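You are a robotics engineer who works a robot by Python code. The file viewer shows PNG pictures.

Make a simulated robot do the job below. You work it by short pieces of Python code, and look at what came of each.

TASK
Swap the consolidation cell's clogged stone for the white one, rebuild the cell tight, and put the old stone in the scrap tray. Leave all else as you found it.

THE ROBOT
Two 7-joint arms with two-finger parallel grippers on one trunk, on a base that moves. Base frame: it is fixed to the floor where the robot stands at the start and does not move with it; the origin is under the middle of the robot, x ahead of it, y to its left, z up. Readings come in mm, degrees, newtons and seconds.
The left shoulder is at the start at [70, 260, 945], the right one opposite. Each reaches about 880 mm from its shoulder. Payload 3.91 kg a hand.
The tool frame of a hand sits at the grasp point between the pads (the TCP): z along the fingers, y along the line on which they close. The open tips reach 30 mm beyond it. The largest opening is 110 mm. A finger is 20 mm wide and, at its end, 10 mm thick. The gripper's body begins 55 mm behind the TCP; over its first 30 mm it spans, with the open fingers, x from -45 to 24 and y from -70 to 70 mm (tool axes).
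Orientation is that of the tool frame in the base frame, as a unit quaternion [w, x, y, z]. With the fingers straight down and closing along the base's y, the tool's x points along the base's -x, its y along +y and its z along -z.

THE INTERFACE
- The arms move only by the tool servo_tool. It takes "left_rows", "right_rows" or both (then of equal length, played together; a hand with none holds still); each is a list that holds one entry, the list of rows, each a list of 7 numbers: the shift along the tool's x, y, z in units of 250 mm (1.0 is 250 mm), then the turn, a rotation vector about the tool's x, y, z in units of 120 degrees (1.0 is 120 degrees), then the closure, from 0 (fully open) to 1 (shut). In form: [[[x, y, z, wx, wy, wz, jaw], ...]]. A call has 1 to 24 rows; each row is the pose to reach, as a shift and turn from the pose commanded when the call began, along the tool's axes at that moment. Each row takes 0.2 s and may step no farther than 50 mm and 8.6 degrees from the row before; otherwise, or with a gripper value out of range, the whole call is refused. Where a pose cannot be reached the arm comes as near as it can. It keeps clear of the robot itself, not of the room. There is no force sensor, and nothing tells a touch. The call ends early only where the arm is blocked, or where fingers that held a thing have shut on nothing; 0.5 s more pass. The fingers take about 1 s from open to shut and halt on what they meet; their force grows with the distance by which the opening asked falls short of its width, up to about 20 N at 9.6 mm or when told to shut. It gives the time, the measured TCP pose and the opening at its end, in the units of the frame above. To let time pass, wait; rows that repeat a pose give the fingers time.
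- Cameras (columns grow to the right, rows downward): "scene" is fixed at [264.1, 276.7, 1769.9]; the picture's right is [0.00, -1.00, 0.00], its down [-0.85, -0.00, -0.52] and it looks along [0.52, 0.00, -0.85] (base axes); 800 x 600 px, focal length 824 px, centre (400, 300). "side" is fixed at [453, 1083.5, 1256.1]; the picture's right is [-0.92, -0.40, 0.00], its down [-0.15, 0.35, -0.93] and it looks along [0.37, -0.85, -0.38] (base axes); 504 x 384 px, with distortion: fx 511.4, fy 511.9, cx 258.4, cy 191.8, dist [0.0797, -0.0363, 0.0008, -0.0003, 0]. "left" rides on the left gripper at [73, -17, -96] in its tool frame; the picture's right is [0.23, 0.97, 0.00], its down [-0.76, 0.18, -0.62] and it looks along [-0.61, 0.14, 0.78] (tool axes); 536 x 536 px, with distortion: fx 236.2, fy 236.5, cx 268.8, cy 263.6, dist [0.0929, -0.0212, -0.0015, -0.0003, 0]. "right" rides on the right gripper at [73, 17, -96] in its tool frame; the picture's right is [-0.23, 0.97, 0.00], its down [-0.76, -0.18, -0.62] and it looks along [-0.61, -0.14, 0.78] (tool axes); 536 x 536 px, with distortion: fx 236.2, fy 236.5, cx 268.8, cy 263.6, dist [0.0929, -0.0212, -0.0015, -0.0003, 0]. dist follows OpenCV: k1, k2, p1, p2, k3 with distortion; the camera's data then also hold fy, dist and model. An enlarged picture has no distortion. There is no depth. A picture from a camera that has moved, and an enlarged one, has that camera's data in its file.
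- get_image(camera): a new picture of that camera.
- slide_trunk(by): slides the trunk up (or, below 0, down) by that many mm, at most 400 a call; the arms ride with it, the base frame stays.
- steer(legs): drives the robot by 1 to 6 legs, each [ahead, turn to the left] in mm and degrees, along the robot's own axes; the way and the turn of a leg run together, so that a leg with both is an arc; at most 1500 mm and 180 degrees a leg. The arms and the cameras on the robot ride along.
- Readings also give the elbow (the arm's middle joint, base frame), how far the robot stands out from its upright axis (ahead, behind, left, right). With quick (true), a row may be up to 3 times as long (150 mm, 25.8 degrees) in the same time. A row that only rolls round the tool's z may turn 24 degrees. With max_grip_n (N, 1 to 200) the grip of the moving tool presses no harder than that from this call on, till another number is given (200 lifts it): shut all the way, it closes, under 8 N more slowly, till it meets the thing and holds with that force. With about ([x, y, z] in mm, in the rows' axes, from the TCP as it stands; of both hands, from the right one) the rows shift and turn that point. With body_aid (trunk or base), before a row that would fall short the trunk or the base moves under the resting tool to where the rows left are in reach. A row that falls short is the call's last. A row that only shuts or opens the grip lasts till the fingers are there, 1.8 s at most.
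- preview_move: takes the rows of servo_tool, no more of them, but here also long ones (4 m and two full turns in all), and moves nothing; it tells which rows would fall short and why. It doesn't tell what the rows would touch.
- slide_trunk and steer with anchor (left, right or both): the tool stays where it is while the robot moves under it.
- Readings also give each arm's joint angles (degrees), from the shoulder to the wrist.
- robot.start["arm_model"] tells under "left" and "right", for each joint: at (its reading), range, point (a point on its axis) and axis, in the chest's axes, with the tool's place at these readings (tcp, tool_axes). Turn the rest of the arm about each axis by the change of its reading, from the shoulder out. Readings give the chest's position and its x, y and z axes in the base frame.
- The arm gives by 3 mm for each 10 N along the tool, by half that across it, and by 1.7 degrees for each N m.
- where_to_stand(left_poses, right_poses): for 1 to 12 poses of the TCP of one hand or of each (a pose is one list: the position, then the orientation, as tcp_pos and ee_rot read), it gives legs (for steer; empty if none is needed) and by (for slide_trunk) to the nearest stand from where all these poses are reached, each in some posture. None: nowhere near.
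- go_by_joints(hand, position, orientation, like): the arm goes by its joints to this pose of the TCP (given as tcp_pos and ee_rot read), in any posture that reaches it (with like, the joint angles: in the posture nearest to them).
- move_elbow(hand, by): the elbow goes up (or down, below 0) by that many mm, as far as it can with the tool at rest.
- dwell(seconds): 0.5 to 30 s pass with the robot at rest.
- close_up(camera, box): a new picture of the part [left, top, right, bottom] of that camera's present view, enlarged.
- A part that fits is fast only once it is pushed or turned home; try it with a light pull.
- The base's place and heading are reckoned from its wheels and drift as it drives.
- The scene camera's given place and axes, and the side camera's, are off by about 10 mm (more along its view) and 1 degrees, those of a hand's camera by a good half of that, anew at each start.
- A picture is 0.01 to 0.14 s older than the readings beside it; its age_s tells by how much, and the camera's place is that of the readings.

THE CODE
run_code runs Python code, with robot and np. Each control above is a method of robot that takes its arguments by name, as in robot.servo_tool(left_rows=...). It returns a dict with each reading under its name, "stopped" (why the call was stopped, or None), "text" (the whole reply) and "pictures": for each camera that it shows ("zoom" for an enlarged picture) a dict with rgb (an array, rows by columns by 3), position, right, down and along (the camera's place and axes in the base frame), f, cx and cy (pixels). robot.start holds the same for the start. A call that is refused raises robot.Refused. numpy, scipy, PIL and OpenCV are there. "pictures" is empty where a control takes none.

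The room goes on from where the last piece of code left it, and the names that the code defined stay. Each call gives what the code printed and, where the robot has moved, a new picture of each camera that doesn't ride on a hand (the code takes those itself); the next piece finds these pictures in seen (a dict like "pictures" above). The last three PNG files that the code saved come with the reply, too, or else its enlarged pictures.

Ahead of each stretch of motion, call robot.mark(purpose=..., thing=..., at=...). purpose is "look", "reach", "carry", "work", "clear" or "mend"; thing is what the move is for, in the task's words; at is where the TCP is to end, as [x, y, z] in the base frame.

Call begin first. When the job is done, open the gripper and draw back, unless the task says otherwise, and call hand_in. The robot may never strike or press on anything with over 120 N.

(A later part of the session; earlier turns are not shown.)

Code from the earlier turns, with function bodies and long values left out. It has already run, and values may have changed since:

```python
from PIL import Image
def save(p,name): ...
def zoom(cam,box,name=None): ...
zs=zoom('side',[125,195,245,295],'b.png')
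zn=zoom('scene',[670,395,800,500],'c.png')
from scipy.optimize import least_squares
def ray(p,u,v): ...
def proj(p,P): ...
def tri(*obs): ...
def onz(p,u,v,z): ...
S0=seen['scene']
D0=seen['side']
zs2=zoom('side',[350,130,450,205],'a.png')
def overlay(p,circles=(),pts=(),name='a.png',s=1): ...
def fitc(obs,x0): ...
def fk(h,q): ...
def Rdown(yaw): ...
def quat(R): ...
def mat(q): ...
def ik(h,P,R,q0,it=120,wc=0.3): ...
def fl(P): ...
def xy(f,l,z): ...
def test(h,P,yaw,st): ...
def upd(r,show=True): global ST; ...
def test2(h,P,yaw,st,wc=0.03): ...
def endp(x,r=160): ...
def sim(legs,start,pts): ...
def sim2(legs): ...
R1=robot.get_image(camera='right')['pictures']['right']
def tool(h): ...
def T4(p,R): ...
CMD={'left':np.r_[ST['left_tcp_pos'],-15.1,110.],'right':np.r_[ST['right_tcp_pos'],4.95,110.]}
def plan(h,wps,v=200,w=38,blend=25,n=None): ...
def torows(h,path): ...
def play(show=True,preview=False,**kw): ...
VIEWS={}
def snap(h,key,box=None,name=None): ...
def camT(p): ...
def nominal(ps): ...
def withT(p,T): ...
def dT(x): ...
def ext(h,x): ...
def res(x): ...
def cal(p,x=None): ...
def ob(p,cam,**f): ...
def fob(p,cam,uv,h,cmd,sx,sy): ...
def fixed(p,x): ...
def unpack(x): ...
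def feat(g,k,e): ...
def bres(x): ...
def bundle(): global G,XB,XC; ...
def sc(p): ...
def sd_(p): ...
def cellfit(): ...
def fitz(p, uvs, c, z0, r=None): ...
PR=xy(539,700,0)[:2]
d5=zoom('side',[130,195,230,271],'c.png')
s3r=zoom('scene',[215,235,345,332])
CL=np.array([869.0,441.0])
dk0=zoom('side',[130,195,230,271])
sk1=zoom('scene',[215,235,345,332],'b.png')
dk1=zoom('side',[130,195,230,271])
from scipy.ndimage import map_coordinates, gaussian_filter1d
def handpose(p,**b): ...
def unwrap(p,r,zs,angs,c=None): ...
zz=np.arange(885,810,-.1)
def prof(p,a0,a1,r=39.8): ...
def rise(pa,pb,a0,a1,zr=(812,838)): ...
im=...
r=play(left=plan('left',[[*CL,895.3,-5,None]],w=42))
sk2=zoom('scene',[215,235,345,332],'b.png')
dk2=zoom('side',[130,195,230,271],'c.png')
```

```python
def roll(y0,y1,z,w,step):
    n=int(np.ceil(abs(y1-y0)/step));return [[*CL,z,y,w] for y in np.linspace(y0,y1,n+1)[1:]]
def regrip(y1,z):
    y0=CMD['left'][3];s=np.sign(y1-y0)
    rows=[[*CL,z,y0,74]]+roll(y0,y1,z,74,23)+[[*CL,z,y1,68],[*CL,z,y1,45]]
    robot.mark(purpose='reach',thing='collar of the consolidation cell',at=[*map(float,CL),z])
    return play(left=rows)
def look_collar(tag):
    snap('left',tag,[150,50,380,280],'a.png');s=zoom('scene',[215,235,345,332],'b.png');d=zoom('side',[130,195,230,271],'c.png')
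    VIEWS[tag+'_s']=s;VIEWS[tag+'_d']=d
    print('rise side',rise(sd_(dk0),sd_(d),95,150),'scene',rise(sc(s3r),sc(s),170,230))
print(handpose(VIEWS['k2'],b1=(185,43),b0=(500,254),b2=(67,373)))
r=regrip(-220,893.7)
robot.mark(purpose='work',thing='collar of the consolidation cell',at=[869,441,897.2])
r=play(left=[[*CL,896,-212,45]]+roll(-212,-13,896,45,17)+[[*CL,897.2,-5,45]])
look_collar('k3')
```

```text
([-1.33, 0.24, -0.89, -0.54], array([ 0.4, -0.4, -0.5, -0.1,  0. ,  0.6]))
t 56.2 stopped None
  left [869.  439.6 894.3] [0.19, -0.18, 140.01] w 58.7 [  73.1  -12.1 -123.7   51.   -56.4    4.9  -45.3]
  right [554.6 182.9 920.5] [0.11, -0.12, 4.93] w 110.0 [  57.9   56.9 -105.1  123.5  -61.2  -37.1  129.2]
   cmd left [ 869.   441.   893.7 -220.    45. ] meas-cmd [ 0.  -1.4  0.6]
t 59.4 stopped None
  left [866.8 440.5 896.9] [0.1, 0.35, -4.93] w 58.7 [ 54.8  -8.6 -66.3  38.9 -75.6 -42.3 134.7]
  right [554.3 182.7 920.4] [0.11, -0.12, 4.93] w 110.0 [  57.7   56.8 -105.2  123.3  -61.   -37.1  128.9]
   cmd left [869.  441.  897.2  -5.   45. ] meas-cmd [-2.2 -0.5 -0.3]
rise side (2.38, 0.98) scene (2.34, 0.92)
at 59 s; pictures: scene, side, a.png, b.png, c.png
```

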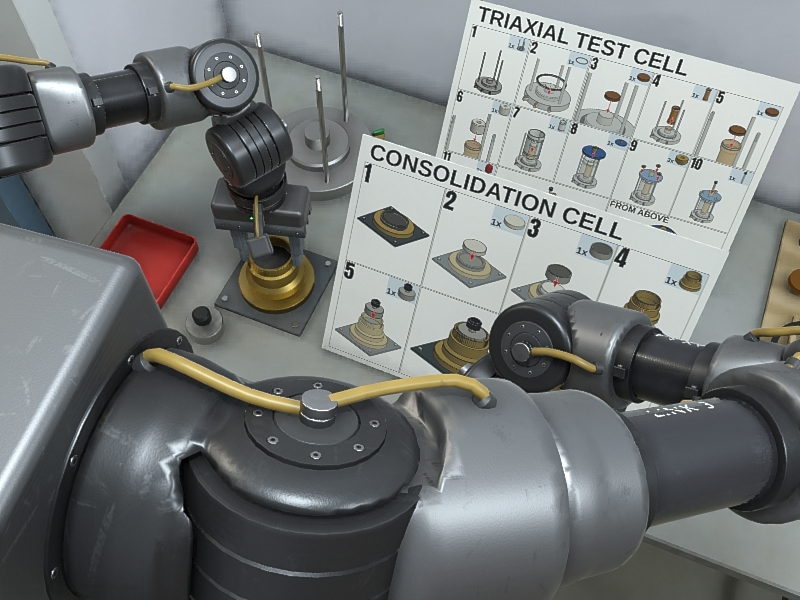

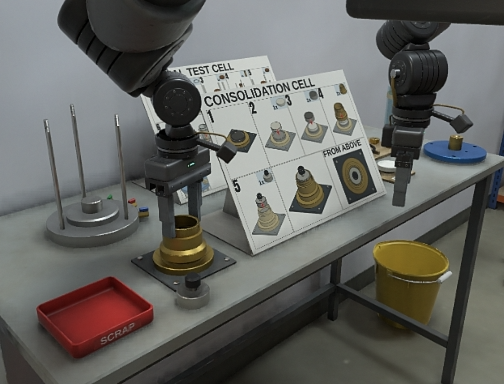

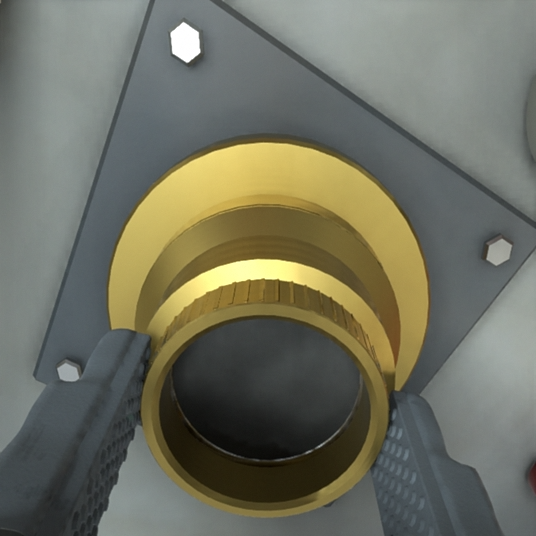

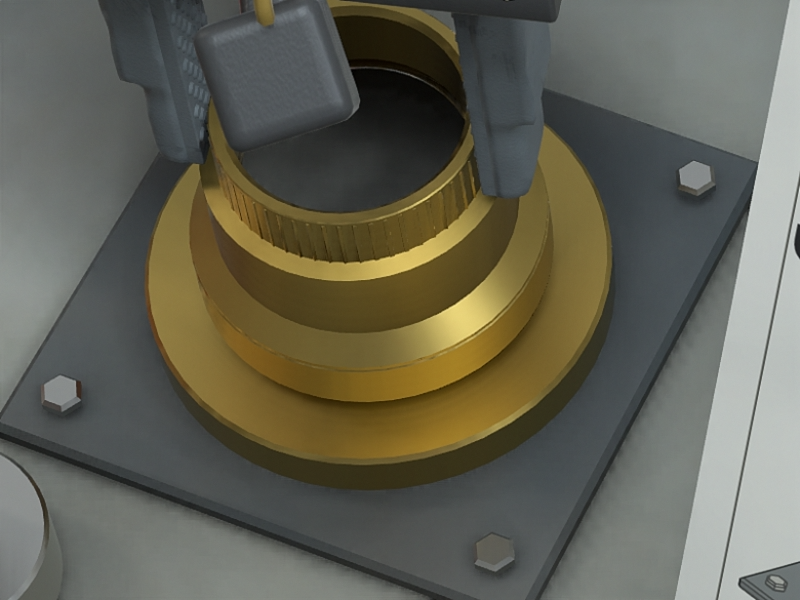

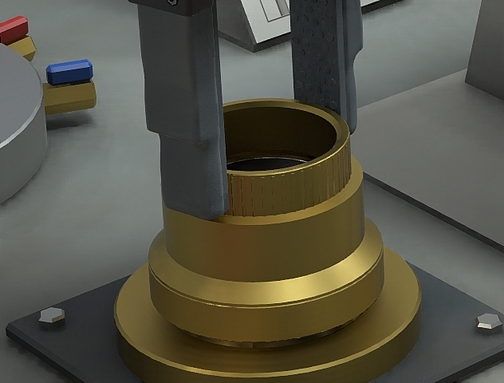

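```python
r=regrip(-220,894.9)
robot.mark(purpose='work',thing='collar of the consolidation cell',at=[869,441,898.8])
r=play(left=[[*CL,897.4,-212,45]]+roll(-212,-13,897.4,45,17)+[[*CL,898.8,-5,45]])
look_collar('k4')
```

```text
t 63.2 stopped None
  left [868.5 440.9 895.5] [-0.11, -0.04, 140.12] w 57.9 [  72.9  -11.9 -123.    51.1  -57.     4.1  -45.5]
  right [554.8 182.8 920.5] [0.11, -0.12, 4.93] w 110.0 [  57.8   56.9 -105.1  123.5  -61.2  -37.1  129.1]
   cmd left [ 869.   441.   894.9 -220.    45. ] meas-cmd [-0.5 -0.1  0.6]
t 66.4 stopped None
  left [867.5 441.1 897.8] [0.1, 0.23, -4.81] w 57.8 [ 54.7  -8.4 -65.7  39.8 -76.3 -43.  135.3]
  right [554.9 182.4 920.2] [0.11, -0.12, 4.93] w 110.0 [  57.9   56.9 -105.1  123.5  -61.2  -37.1  129.1]
   cmd left [869.  441.  898.8  -5.   45. ] meas-cmd [-1.5  0.1 -1. ]
rise side (3.6, 0.98) scene (3.52, 0.89)
at 66 s; pictures: scene, side, a.png, b.png, c.png
```

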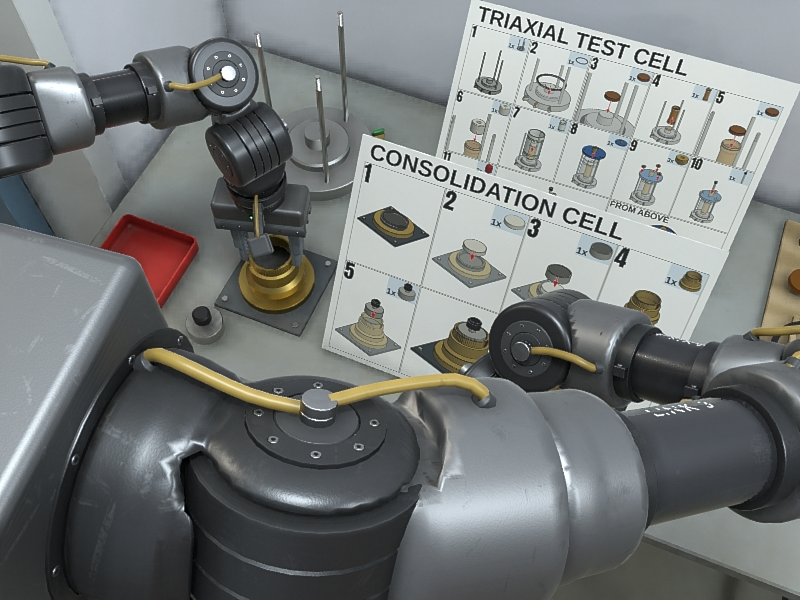

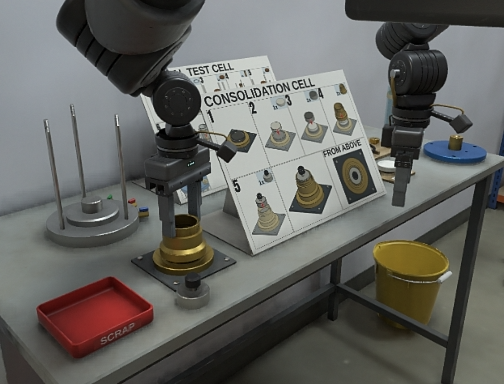

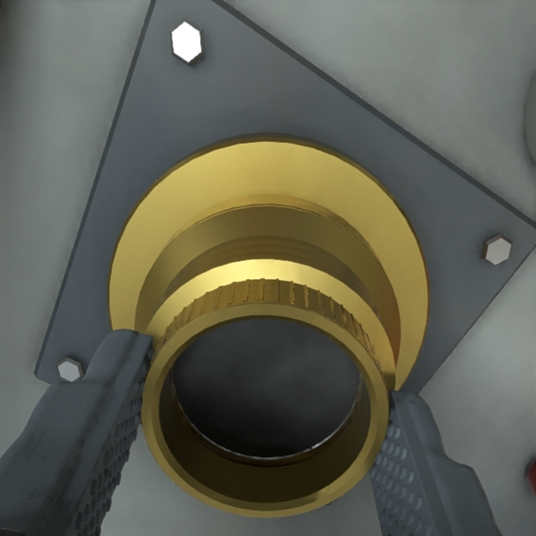

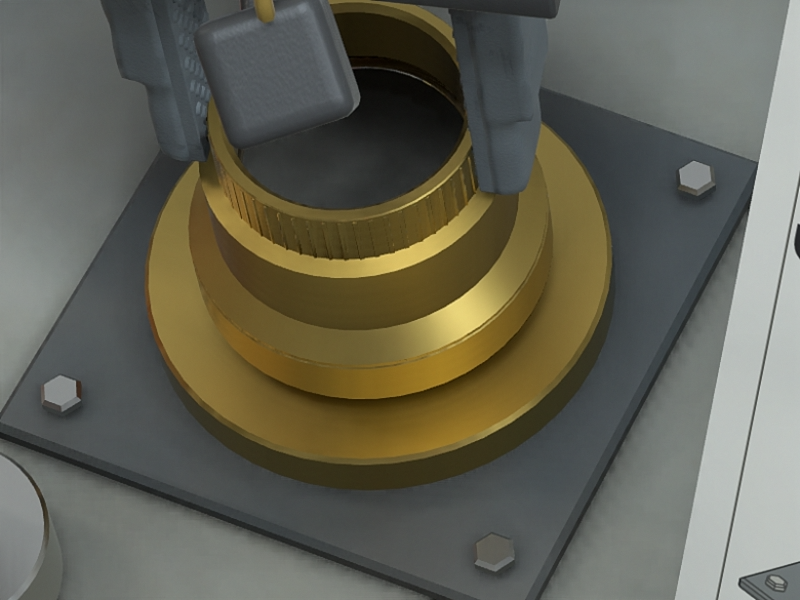

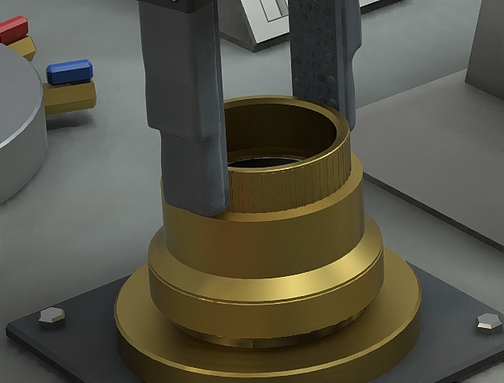

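```python
r=regrip(-220,896.1)
robot.mark(purpose='work',thing='collar of the consolidation cell',at=[869,441,900.2])
r=play(left=[[*CL,898.6,-212,45]]+roll(-212,-13,898.6,45,17)+[[*CL,900.2,-5,45]])
look_collar('k5')
```

```text
t 70.0 stopped None
  left [869.1 440.6 898.1] [-0.19, 0.18, 140.12] w 58.9 [  72.9  -11.4 -121.5   51.6  -57.8    3.   -46.1]
  right [554.5 182.5 920.3] [0.11, -0.12, 4.93] w 110.0 [  57.9   56.9 -105.1  123.5  -61.2  -37.1  129.1]
   cmd left [ 869.   441.   896.1 -220.    45. ] meas-cmd [ 0.1 -0.4  2. ]
t 73.1 stopped None
  left [867.6 440.8 898.7] [0.1, 0.35, -4.81] w 58.9 [ 55.2  -8.4 -67.1  40.1 -76.6 -41.6 136.5]
  right [554.5 182.8 920.5] [0.11, -0.12, 4.93] w 110.0 [  57.8   56.9 -105.1  123.5  -61.2  -37.1  129.1]
   cmd left [869.  441.  900.2  -5.   45. ] meas-cmd [-1.4 -0.2 -1.5]
rise side (4.8, 0.97) scene (4.72, 0.87)
at 73 s; pictures: scene, side, a.png, b.png, c.png
```

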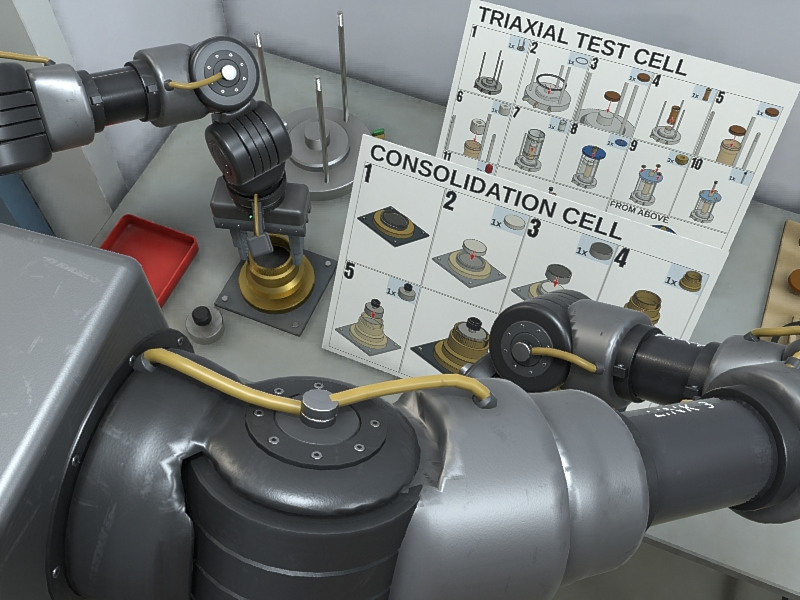

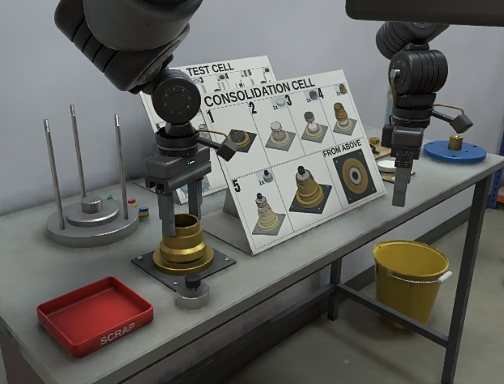

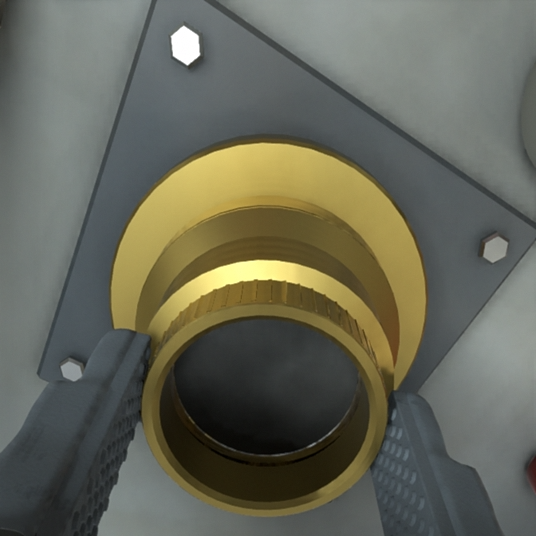

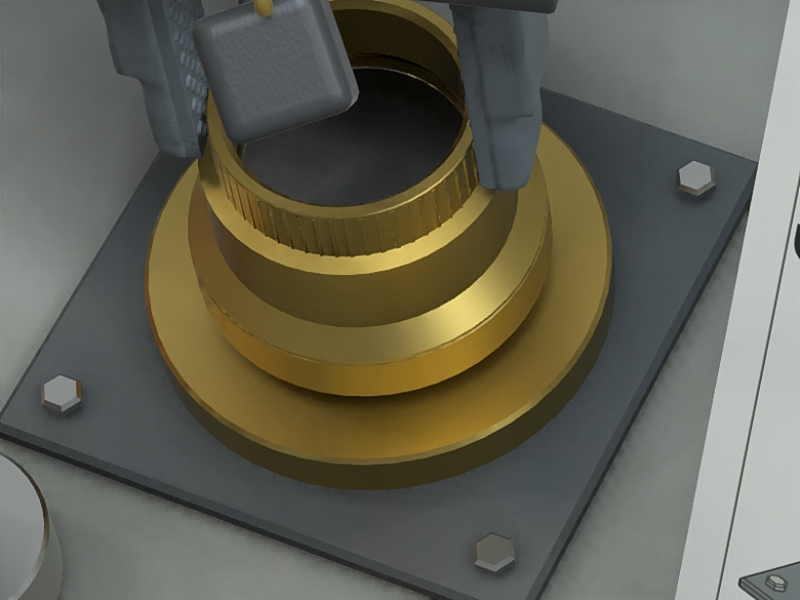

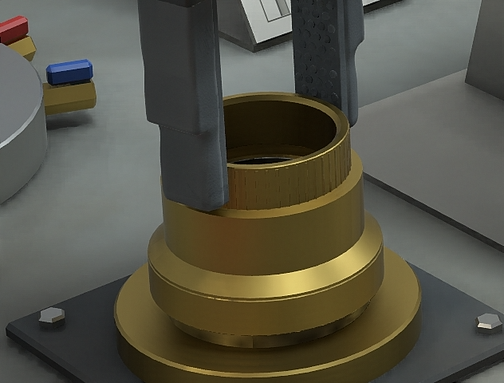

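```python
def rise(pa,pb,a0,a1,zr=(817,838)):
    a=prof(pa,a0,a1);b=prof(pb,a0,a1);m=(zz>zr[0])&(zz<zr[1]);sh=np.arange(-1.5,11,.02)
    c=[np.corrcoef(a[m],np.interp(zz[m]+s,zz[::-1],b[::-1]))[0,1] for s in sh];return round(float(sh[np.argmax(c)]),2),round(float(max(c)),2)
r=regrip(-220,897.3)
robot.mark(purpose='work',thing='collar of the consolidation cell',at=[869,441,901.4])
r=play(left=[[*CL,899.8,-212,45]]+roll(-212,-13,899.8,45,17)+[[*CL,901.4,-5,45]])
look_collar('k6')
```

```text
t 77.0 stopped None
  left [870.6 440.4 897.6] [0.19, -0.18, 140.12] w 58.2 [  73.4  -11.7 -122.8   51.7  -56.9    4.4  -45.4]
  right [554.6 183.  920.5] [0.11, -0.12, 4.93] w 110.0 [  57.8   56.8 -105.1  123.4  -61.1  -37.1  129. ]
   cmd left [ 869.   441.   897.3 -220.    45. ] meas-cmd [ 1.6 -0.6  0.3]
t 80.2 stopped None
  left [868.6 440.9 900.6] [0.09, 0.58, -4.7] w 57.5 [ 55.4  -8.4 -66.8  39.9 -76.8 -41.5 136.5]
  right [554.2 182.4 920.3] [0.11, -0.12, 4.93] w 110.0 [  57.9   56.9 -105.1  123.5  -61.2  -37.1  129.2]
   cmd left [869.  441.  901.4  -5.   45. ] meas-cmd [-0.4 -0.1 -0.8]
rise side (6.0, 1.0) scene (5.9, 0.85)
at 80 s; pictures: scene, side, a.png, b.png, c.png
```

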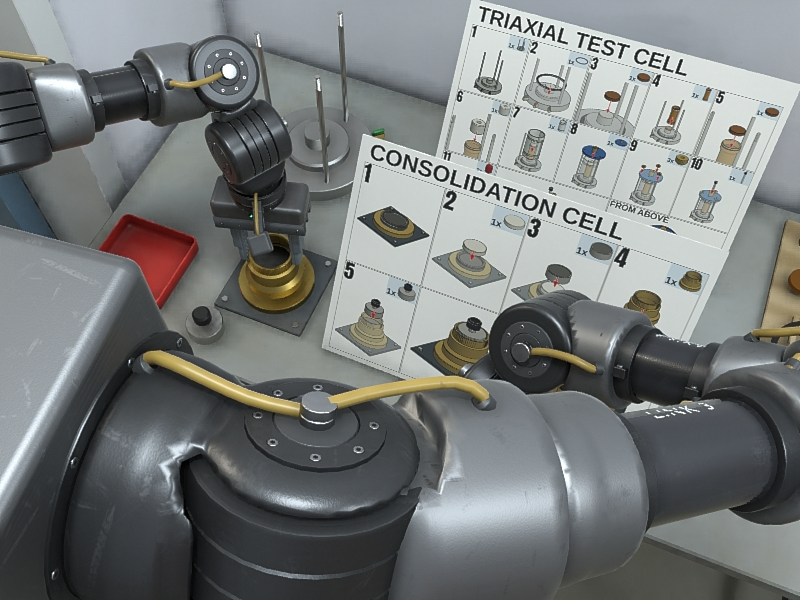

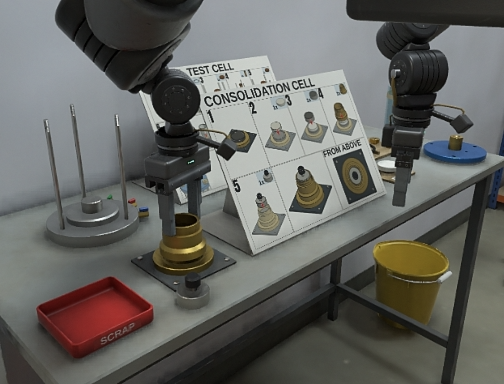

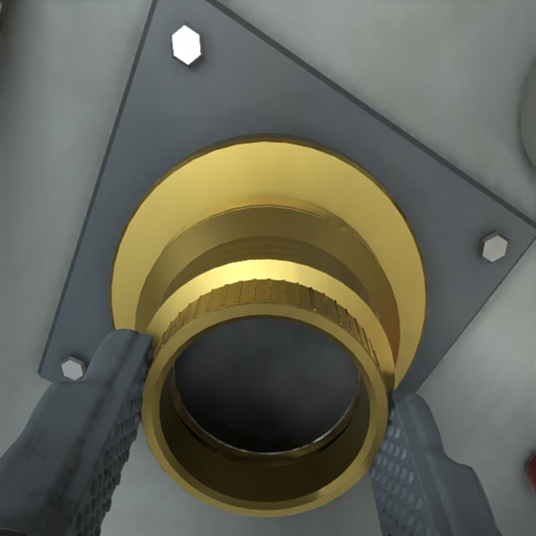

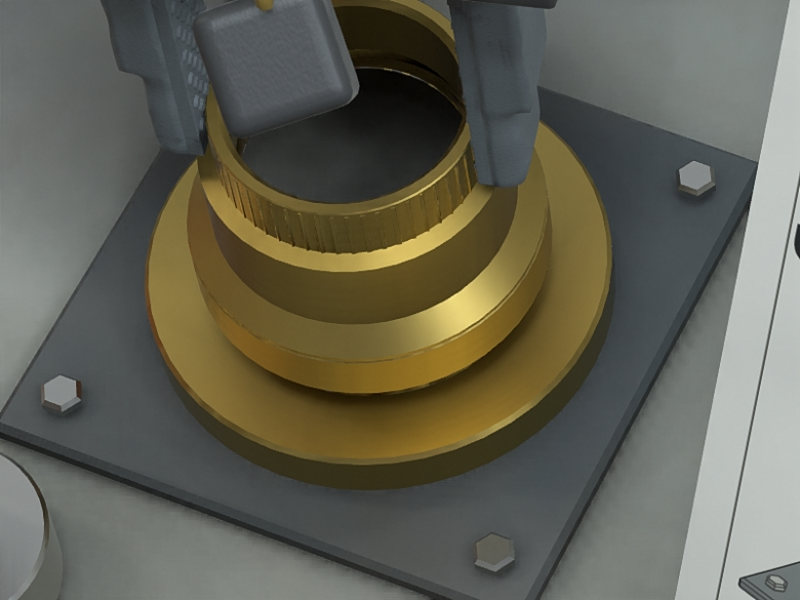

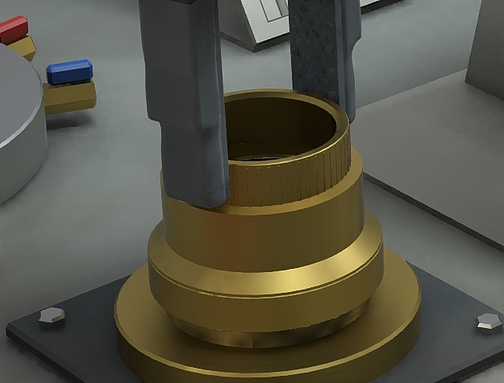

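```python
r=regrip(-220,898.5)
robot.mark(purpose='work',thing='collar of the consolidation cell',at=[869,441,902.2])
r=play(left=[[*CL,901,-212,45]]+roll(-212,-108,901,45,17.5)+[[*CL,902.2,-100,45]])
look_collar('k7')
```

```text
t 83.6 stopped None
  left [869.1 440.7 898.6] [0.08, -0.22, 140.12] w 58.8 [  73.2  -11.6 -122.3   51.5  -57.5    3.9  -45.7]
  right [554.7 182.9 920.5] [0.11, -0.12, 4.93] w 110.0 [  57.8   56.9 -105.1  123.4  -61.1  -37.1  129.1]
   cmd left [ 869.   441.   898.5 -220.    45. ] meas-cmd [ 0.1 -0.3  0.1]
t 85.6 stopped None
  left [868.9 440.  901.6] [-0.15, -0.18, -99.82] w 58.8 [ 63.   -8.2 -91.1  44.4 -72.  -20.2  55. ]
  right [555.  182.8 920.4] [0.11, -0.12, 4.93] w 110.0 [  57.9   56.9 -105.1  123.5  -61.2  -37.1  129.1]
   cmd left [ 869.   441.   902.2 -100.    45. ] meas-cmd [-0.1 -1.  -0.6]
rise side (9.5, 0.9) scene (7.96, 0.81)
at 86 s; pictures: scene, side, a.png, b.png, c.png
```

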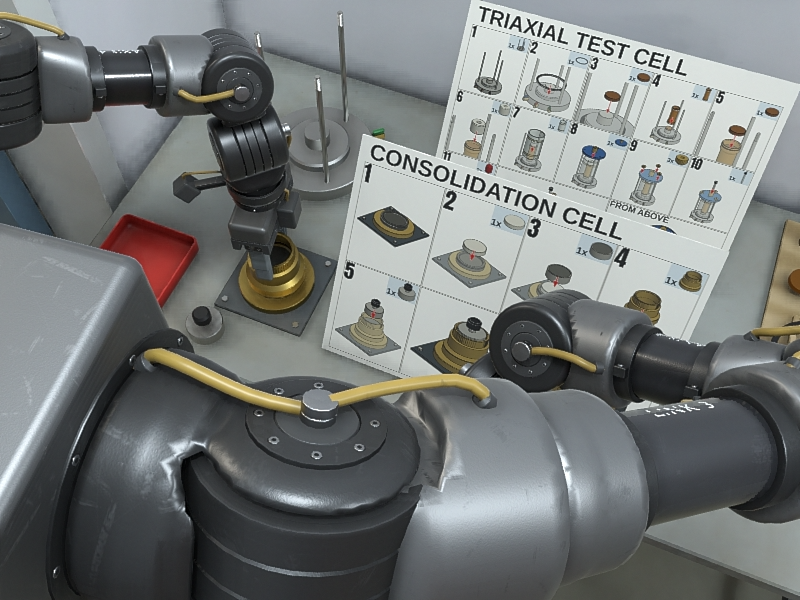

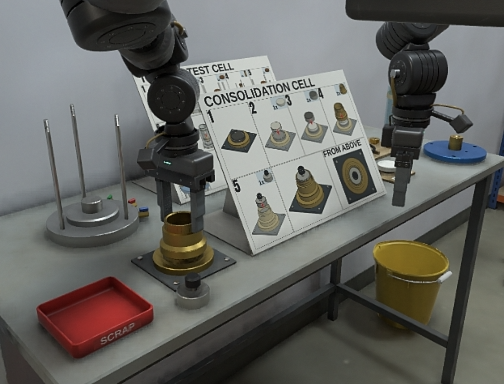

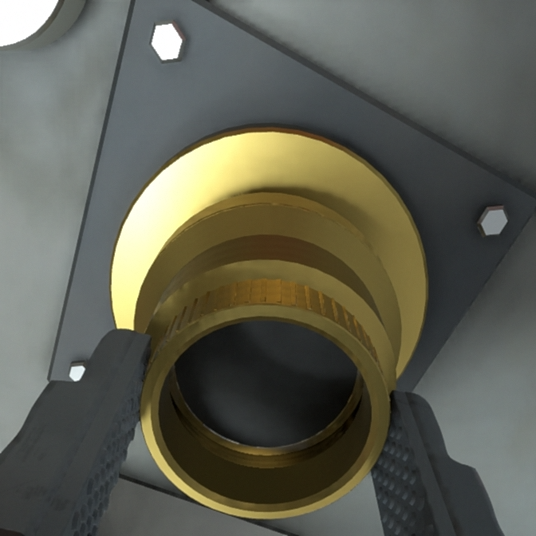

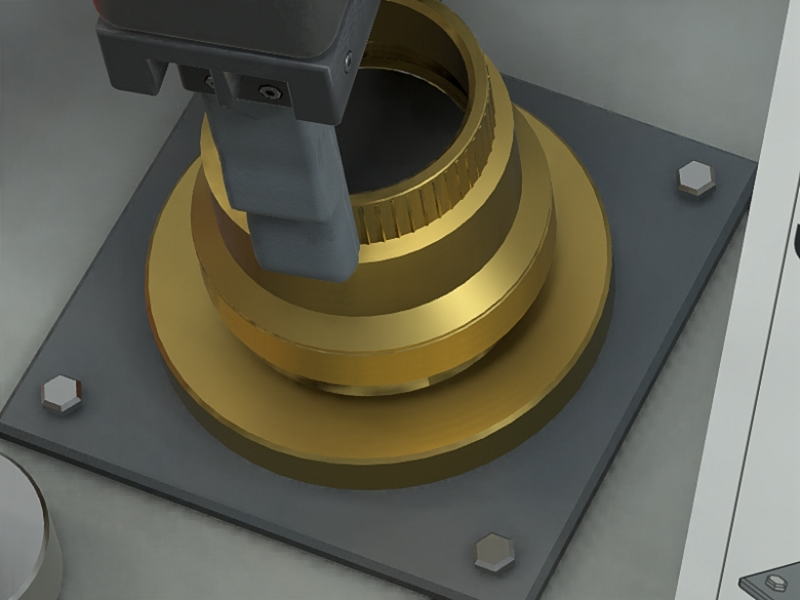

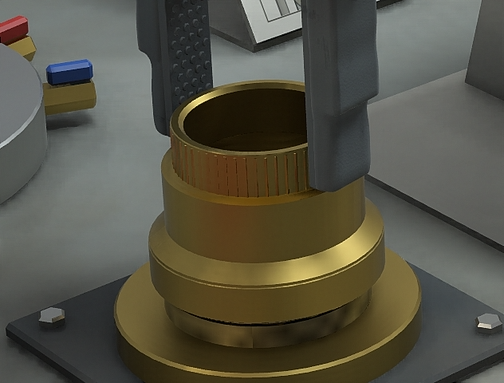

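```python
robot.mark(purpose='carry',thing='collar of the consolidation cell',at=[869,441,948])
r=play(left=plan('left',[[*CL,948,-100,None]],v=50))
snap('left','k8',[150,50,380,280],'a.png');s6=zoom('scene',[215,225,345,322],'b.png');d6=zoom('side',[130,185,240,269],'c.png')
```

```text
t 87.1 stopped None
  left [868.9 441.2 947.2] [-0.07, -0.09, -99.98] w 58.8 [ 68.8  -5.7 -93.5  55.1 -76.3 -16.4  64.7]
  right [554.8 182.8 920.2] [0.11, -0.12, 5.04] w 110.0 [  57.8   56.9 -105.1  123.5  -61.2  -37.1  129.1]
   cmd left [ 869.  441.  948. -100.   45.] meas-cmd [-0.1  0.2 -0.8]
at 87 s; pictures: scene, side, a.png, b.png, c.png
```

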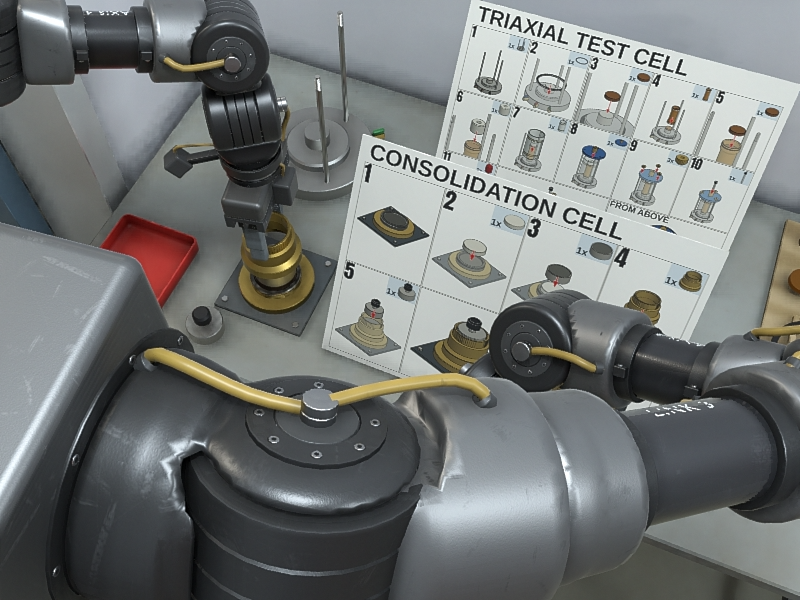

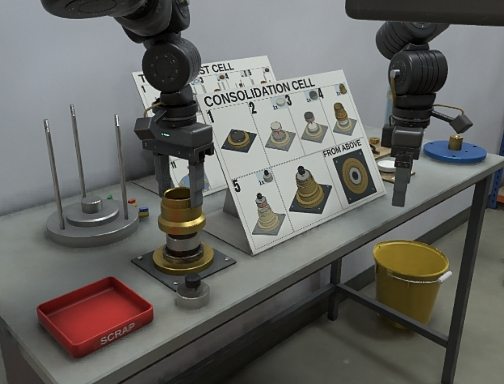

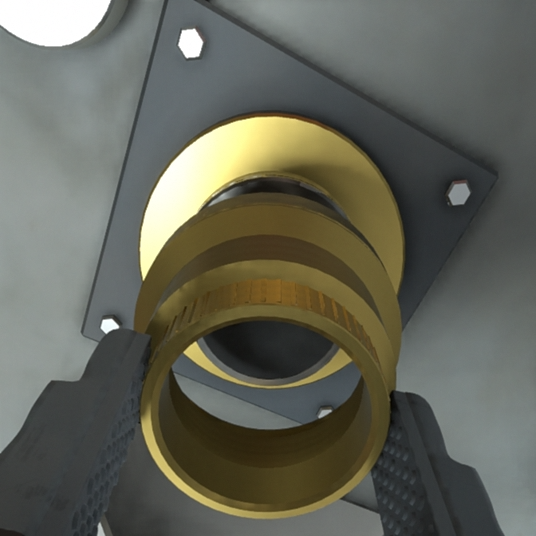

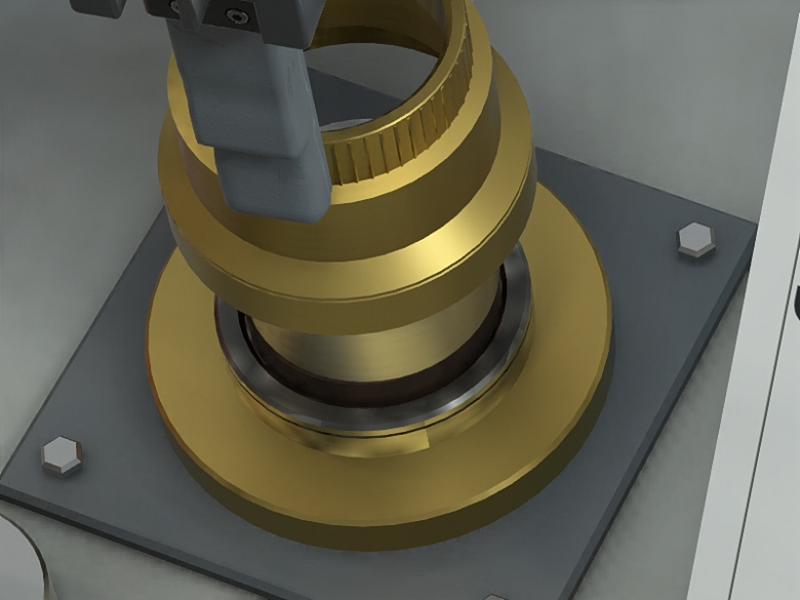

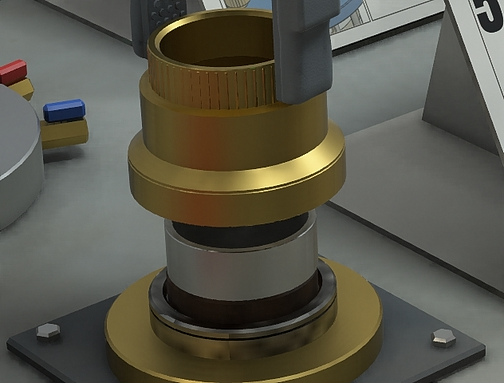

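```python
print('skirt bottom',fitz(sd_(d6),[(238,226)],CL,873,39.6),'orig',fitz(sd_(zs),[(243,267)],CL,818,39.6))
print('ring top',fitz(sd_(d6),[(165,219),(318,217),(241,252)],CL,857),'ring bottom',fitz(sd_(d6),[(243,302)],CL,837,28),'boss top',fitz(sd_(d6),[(149,291),(337,289),(243,336)],CL,827))
PK=xy(715,858,0)[:2]
path=plan('left',[[*PK,945,-62,None],[*PK,874,-55,None]],v=130,blend=40)
play(left=path,preview=True)
robot.mark(purpose='carry',thing='collar of the consolidation cell',at=[*map(float,PK),874])
r=play(left=path)
snap('left','k9',[150,50,380,280]);s7=zoom('scene',[215,235,345,332],'b.png');d7=zoom('side',[140,215,224,279],'c.png');d8=zoom('side',[50,220,170,311],'a.png')
```

```text
skirt bottom (array([873.5]), array([-0.1])) orig (array([817.4]), array([-0.]))
ring top (array([856.6,  28.4]), array([-2. ,  2.5, -1.1])) ring bottom (array([836.2]), array([-0.])) boss top (array([826.2,  35.5]), array([ 0.1, -0.2,  0.1]))
every row is in reach
t 89.6 stopped None
  left [983.3 528.3 874.5] [-0.05, 0.1, -55.13] w 58.8 [  66.2  -12.7 -133.2   15.   -54.2   26.1   95.5]
  right [554.8 182.9 920.3] [0.11, -0.12, 5.04] w 110.0 [  58.    56.9 -105.3  123.6  -61.3  -37.   129.3]
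   cmd left [983.4 529.4 874.  -55.   45. ] meas-cmd [-0.1 -1.1  0.5]
at 90 s; pictures: scene, side, b.png, c.png, a.png
```

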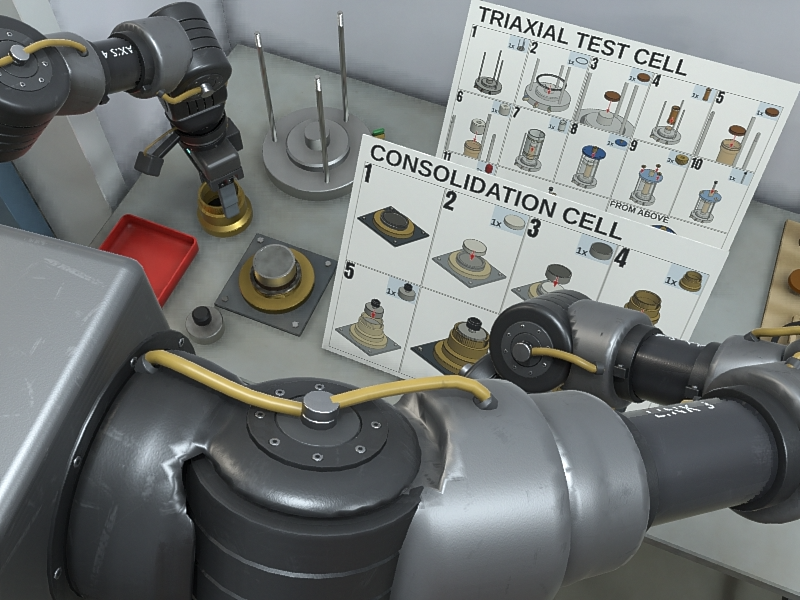

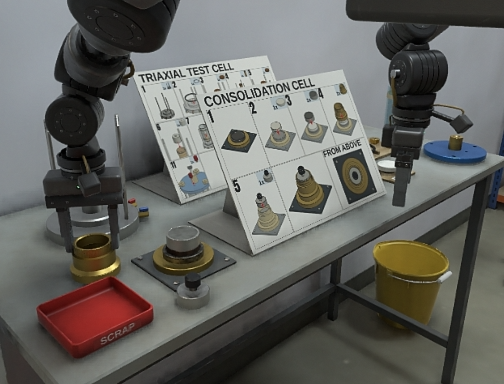

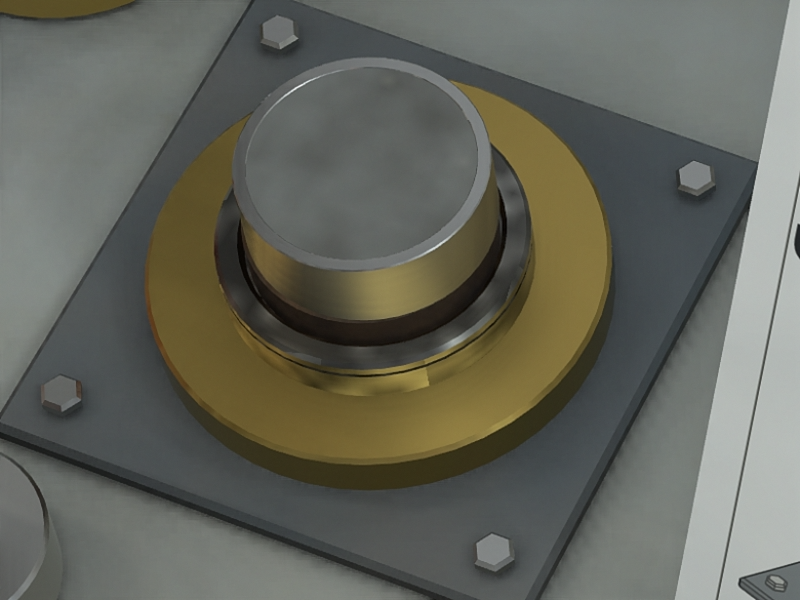

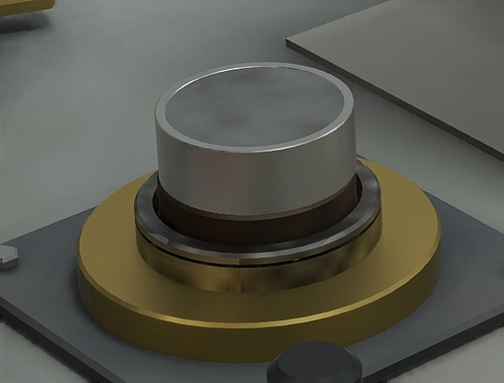

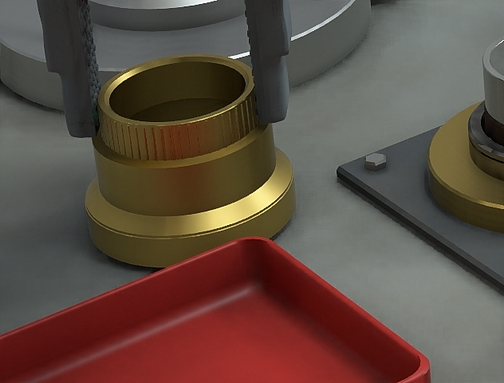

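```python
ring0=fitc([(sc(s7),[(232,165),(494,163),(365,58),(362,271)]),(sd_(d7),[(154,105),(355,105),(255,62),(255,153)])],[869,441,856,28]);print('ring',ring0)
robot.mark(purpose='clear',thing='collar of the consolidation cell',at=[*map(float,PK),874])
r=play(left=[[*PK,874,-55,78]],show=False)
snap('left','k10',[150,50,380,280])
robot.mark(purpose='reach',thing='specimen ring of the consolidation cell',at=[869,441,870])
r=play(left=plan('left',[[*PK,912,-54,78],[*CL,912,-50,78],[*CL,870,-50,78]],v=150,blend=20))
snap('left','r0',[150,70,380,300],'a.png');d9=zoom('side',[140,205,234,277],'c.png');s9=zoom('scene',[215,235,345,332],'b.png')
```

```text
ring (array([869.1, 440.1, 856.2,  28.4]), np.float64(1.06))
t 92.3 stopped None
  left [868.7 439.6 871.9] [-0.36, -0.04, -50.41] w 77.9 [ 61.9 -11.7 -98.   35.7 -66.2 -13.9 101.2]
  right [554.7 182.9 920.5] [0.11, -0.12, 4.93] w 110.0 [  57.8   56.8 -105.3  123.4  -61.   -37.1  129. ]
   cmd left [869. 441. 870. -50.  78.] meas-cmd [-0.3 -1.4  1.9]
at 92 s; pictures: scene, side, a.png, c.png, b.png
```

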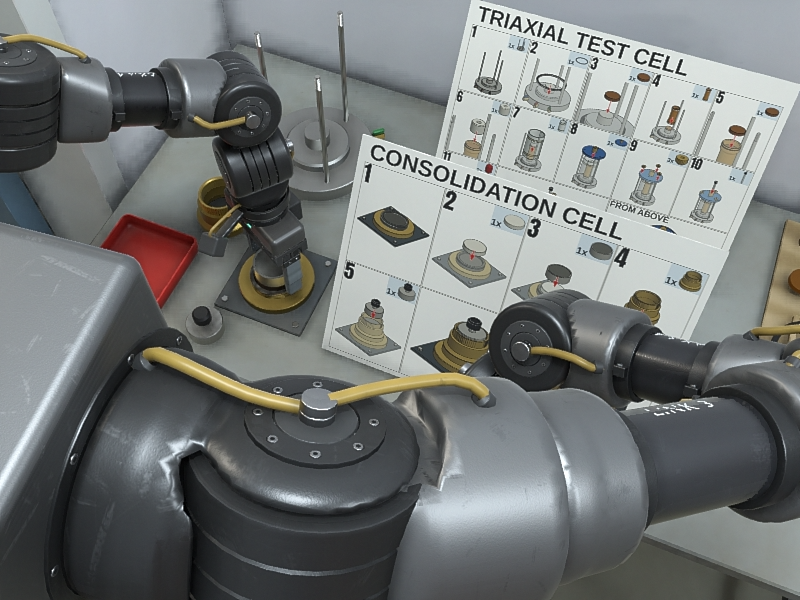

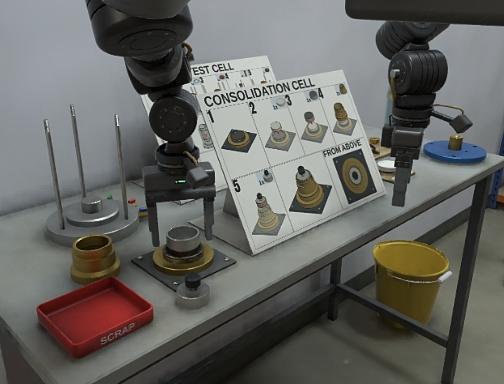

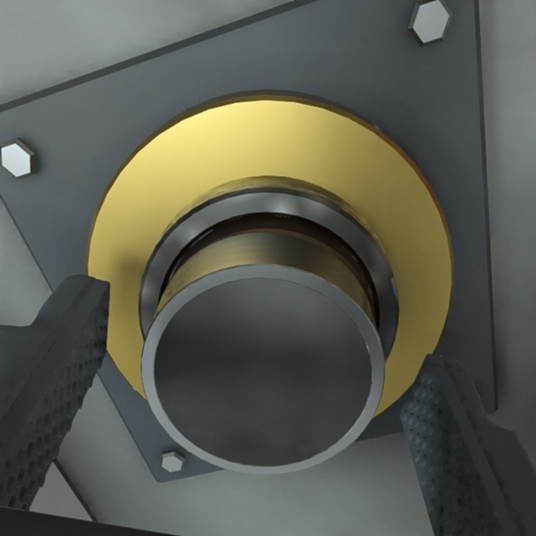

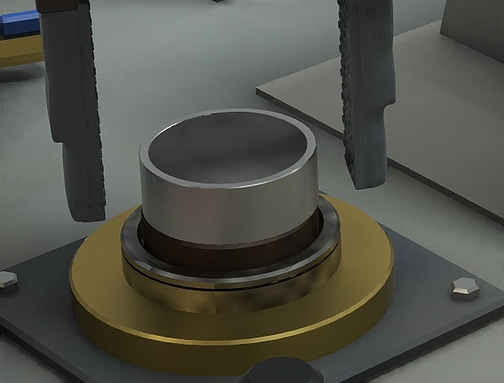

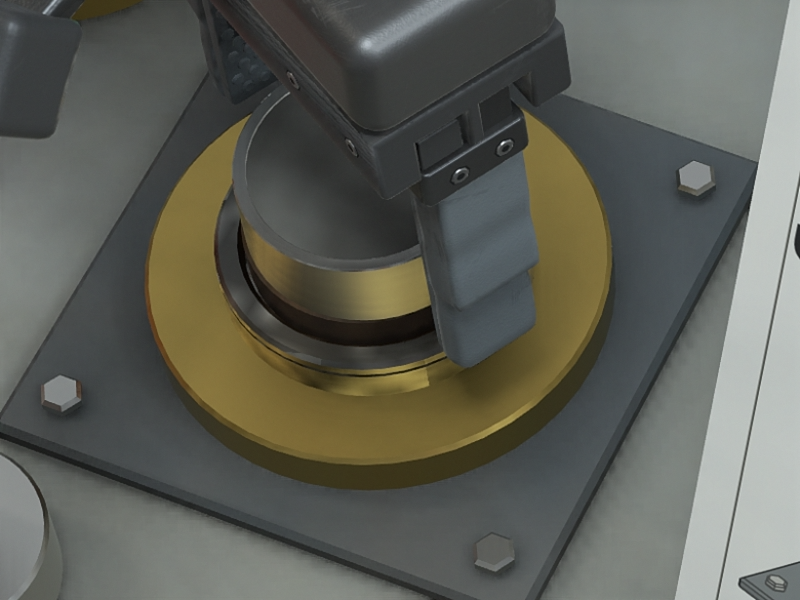

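```python
hp,fun=handpose(VIEWS['r0'],b0=(430,21),b1=(16,159),b2=(172,463));print(hp,fun)
g=CL-np.clip(np.array(hp[:2]),-2,2)*0.8
robot.mark(purpose='reach',thing='specimen ring of the consolidation cell',at=[*map(float,g),869.5])
r=play(left=[[*g,869.5,-50,68],[*g,869.5,-50,49]])
snap('left','r1',[150,70,380,300],'a.png')
assert 53<r['left_gripper_width']<59
zr=869.5-(836.2-799.3)
robot.mark(purpose='carry',thing='specimen ring of the consolidation cell',at=[*map(float,PR),zr])
r=play(left=plan('left',[[*g,892,-50,None],[*PR,885,-50,None],[*PR,zr+.3,-50,None]],v=110,blend=15))
snap('left','r2',[150,70,380,300],'b.png');d10=zoom('side',[145,225,265,316],'c.png');s10=zoom('scene',[215,235,345,332])
```

```text
[0.86, -1.05, 0.76, -0.29] [ 0.4  0.  -0.5  0.6 -0.1 -0.9]
t 93.2 stopped None
  left [869.1 440.4 870.9] [-0.06, -0.15, -50.05] w 55.0 [ 61.7 -11.2 -97.9  36.8 -66.1 -14.8 102. ]
  right [554.6 182.8 920.4] [0.11, -0.12, 4.93] w 110.0 [  57.8   56.8 -105.3  123.4  -61.   -37.1  129. ]
   cmd left [868.3 441.8 869.5 -50.   49. ] meas-cmd [ 0.8 -1.4  1.4]
t 95.4 stopped None
  left [760.5 448.2 832.2] [-0.01, -0.26, -50.05] w 55.0 [  54.6   -7.  -100.5   59.4  -65.9  -27.1  119. ]
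  right [554.7 182.8 920.4] [0.11, -0.12, 4.93] w 110.0 [  57.9   56.8 -105.3  123.5  -61.1  -37.1  129.1]
   cmd left [761.2 448.4 832.9 -50.   49. ] meas-cmd [-0.7 -0.2 -0.7]
at 95 s; pictures: scene, side, a.png, b.png, c.png
```

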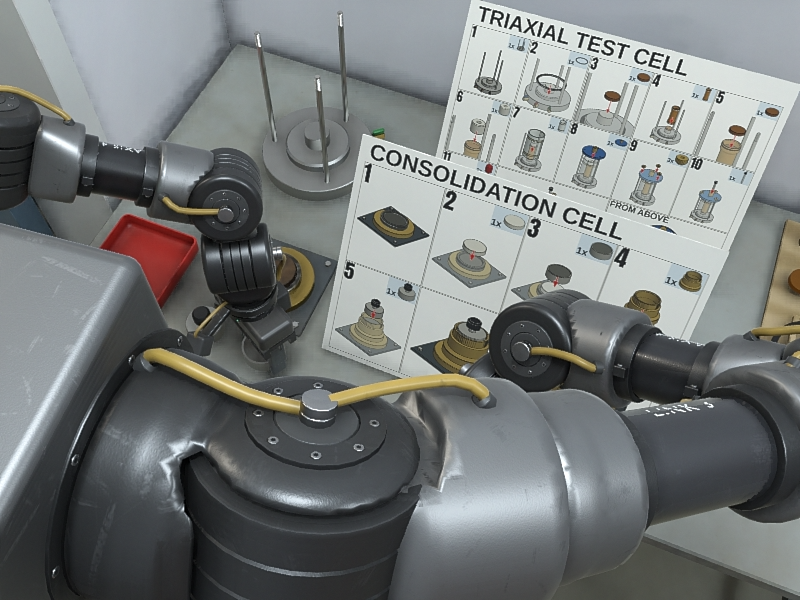

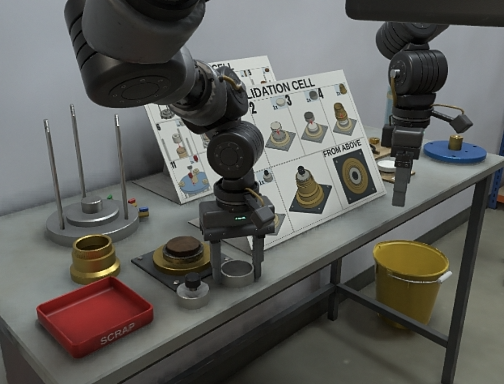

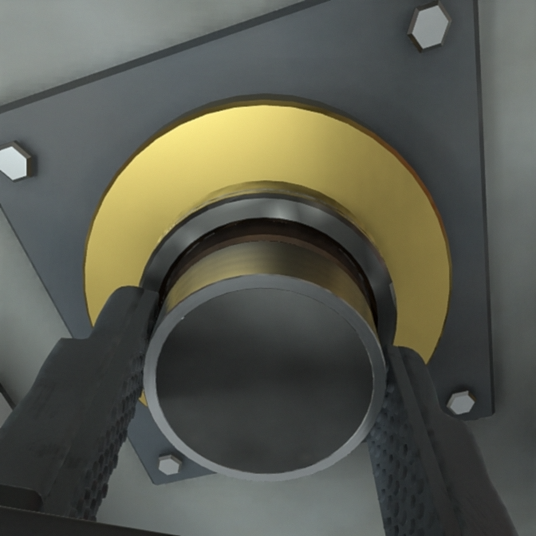

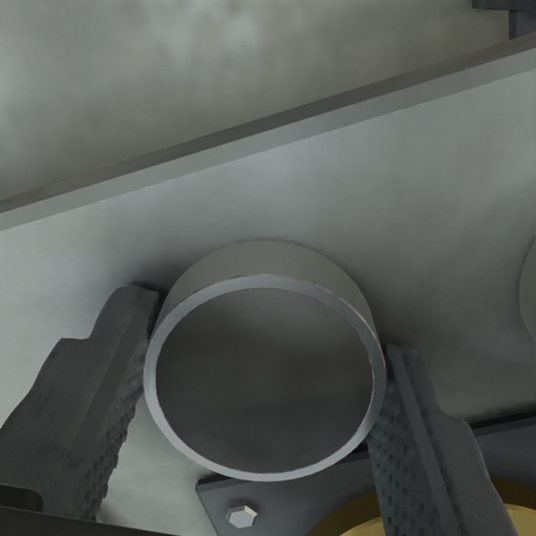

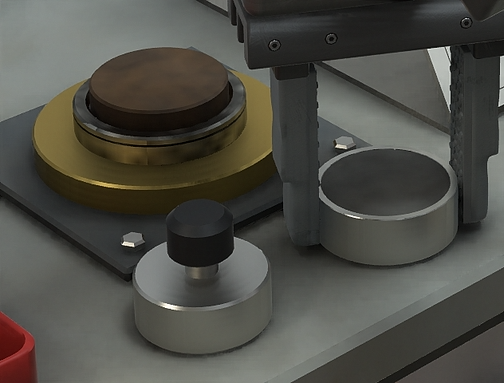

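```python
NS=tri((sc(zn),491,259),(sd_(zs2),196,175));print(NS,fl(NS[0]))
R1.update(hand='right',cmd=CMD['right'].copy())
print('board br',tri((sc(S0),631,464),(sd_(D0),386,194))[0],onz(cal(R1),89,255,802))
print('pad corner',tri((sc(zn),186,424),(sd_(zs2),228,266))[0],onz(cal(R1),17,258,803))
CMD['right'][:3]=[554.5,182.7,920.5]
N=np.array([639.,-161.])
robot.mark(purpose='clear',thing='specimen ring of the consolidation cell',at=[*map(float,PR),833])
r=play(left=[[*PR,zr+.3,-50,76]],show=False)
snap('left','r3',[150,70,380,300])
pr=plan('right',[[*xy(490,100,0)[:2],915,0,85],[*N,895,0,80]],v=220,blend=90)
play(right=pr,preview=True)
pl=plan('left',[[*PR,882,-50,76],[*CL,882,-50,76],[*CL,858,-50,76]],v=110,blend=12,n=len(pr))
robot.mark(purpose='reach',thing='clogged stone (left hand) and white stone (right hand)',at=[869,441,858])
r=play(left=pl,right=pr)
snap('left','o0',[150,70,380,300],'a.png');snap('right','n0',[160,70,380,290],'b.png');d11=zoom('side',[140,205,234,277]);d12=zoom('side',[345,120,435,189])
Image.fromarray(np.hstack([d11['rgb'][:383],d12['rgb'][:383]])).save('c.png')
```

```text
(array([ 639.5, -163.7,  820.6]), [1.0, 1.0]) [654.4  86.6 820.6]
board br [614.4 -23.2 797.1] [608.6 -18.6 802. ]
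pad corner [608.5 -98.4 800.3] [602.  -89.8 803. ]
every row is in reach
t 99.0 stopped None
  left [867.6 441.5 858.7] [-0.06, -0.15, -50.05] w 75.9 [ 60.7 -12.6 -99.   32.8 -64.4 -13.5  99.9]
  right [ 638.5 -160.   891.9] [-0.0, -0.11, 0.23] w 79.9 [  62.3   53.7 -104.4   41.7  -52.1   14.7   69.8]
   cmd left [869. 441. 858. -50.  76.] meas-cmd [-1.4  0.5  0.7]
   cmd right [ 639. -161.  895.    0.   80.] meas-cmd [-0.5  1.  -3.1]
at 99 s; pictures: scene, side, a.png, b.png, c.png
```

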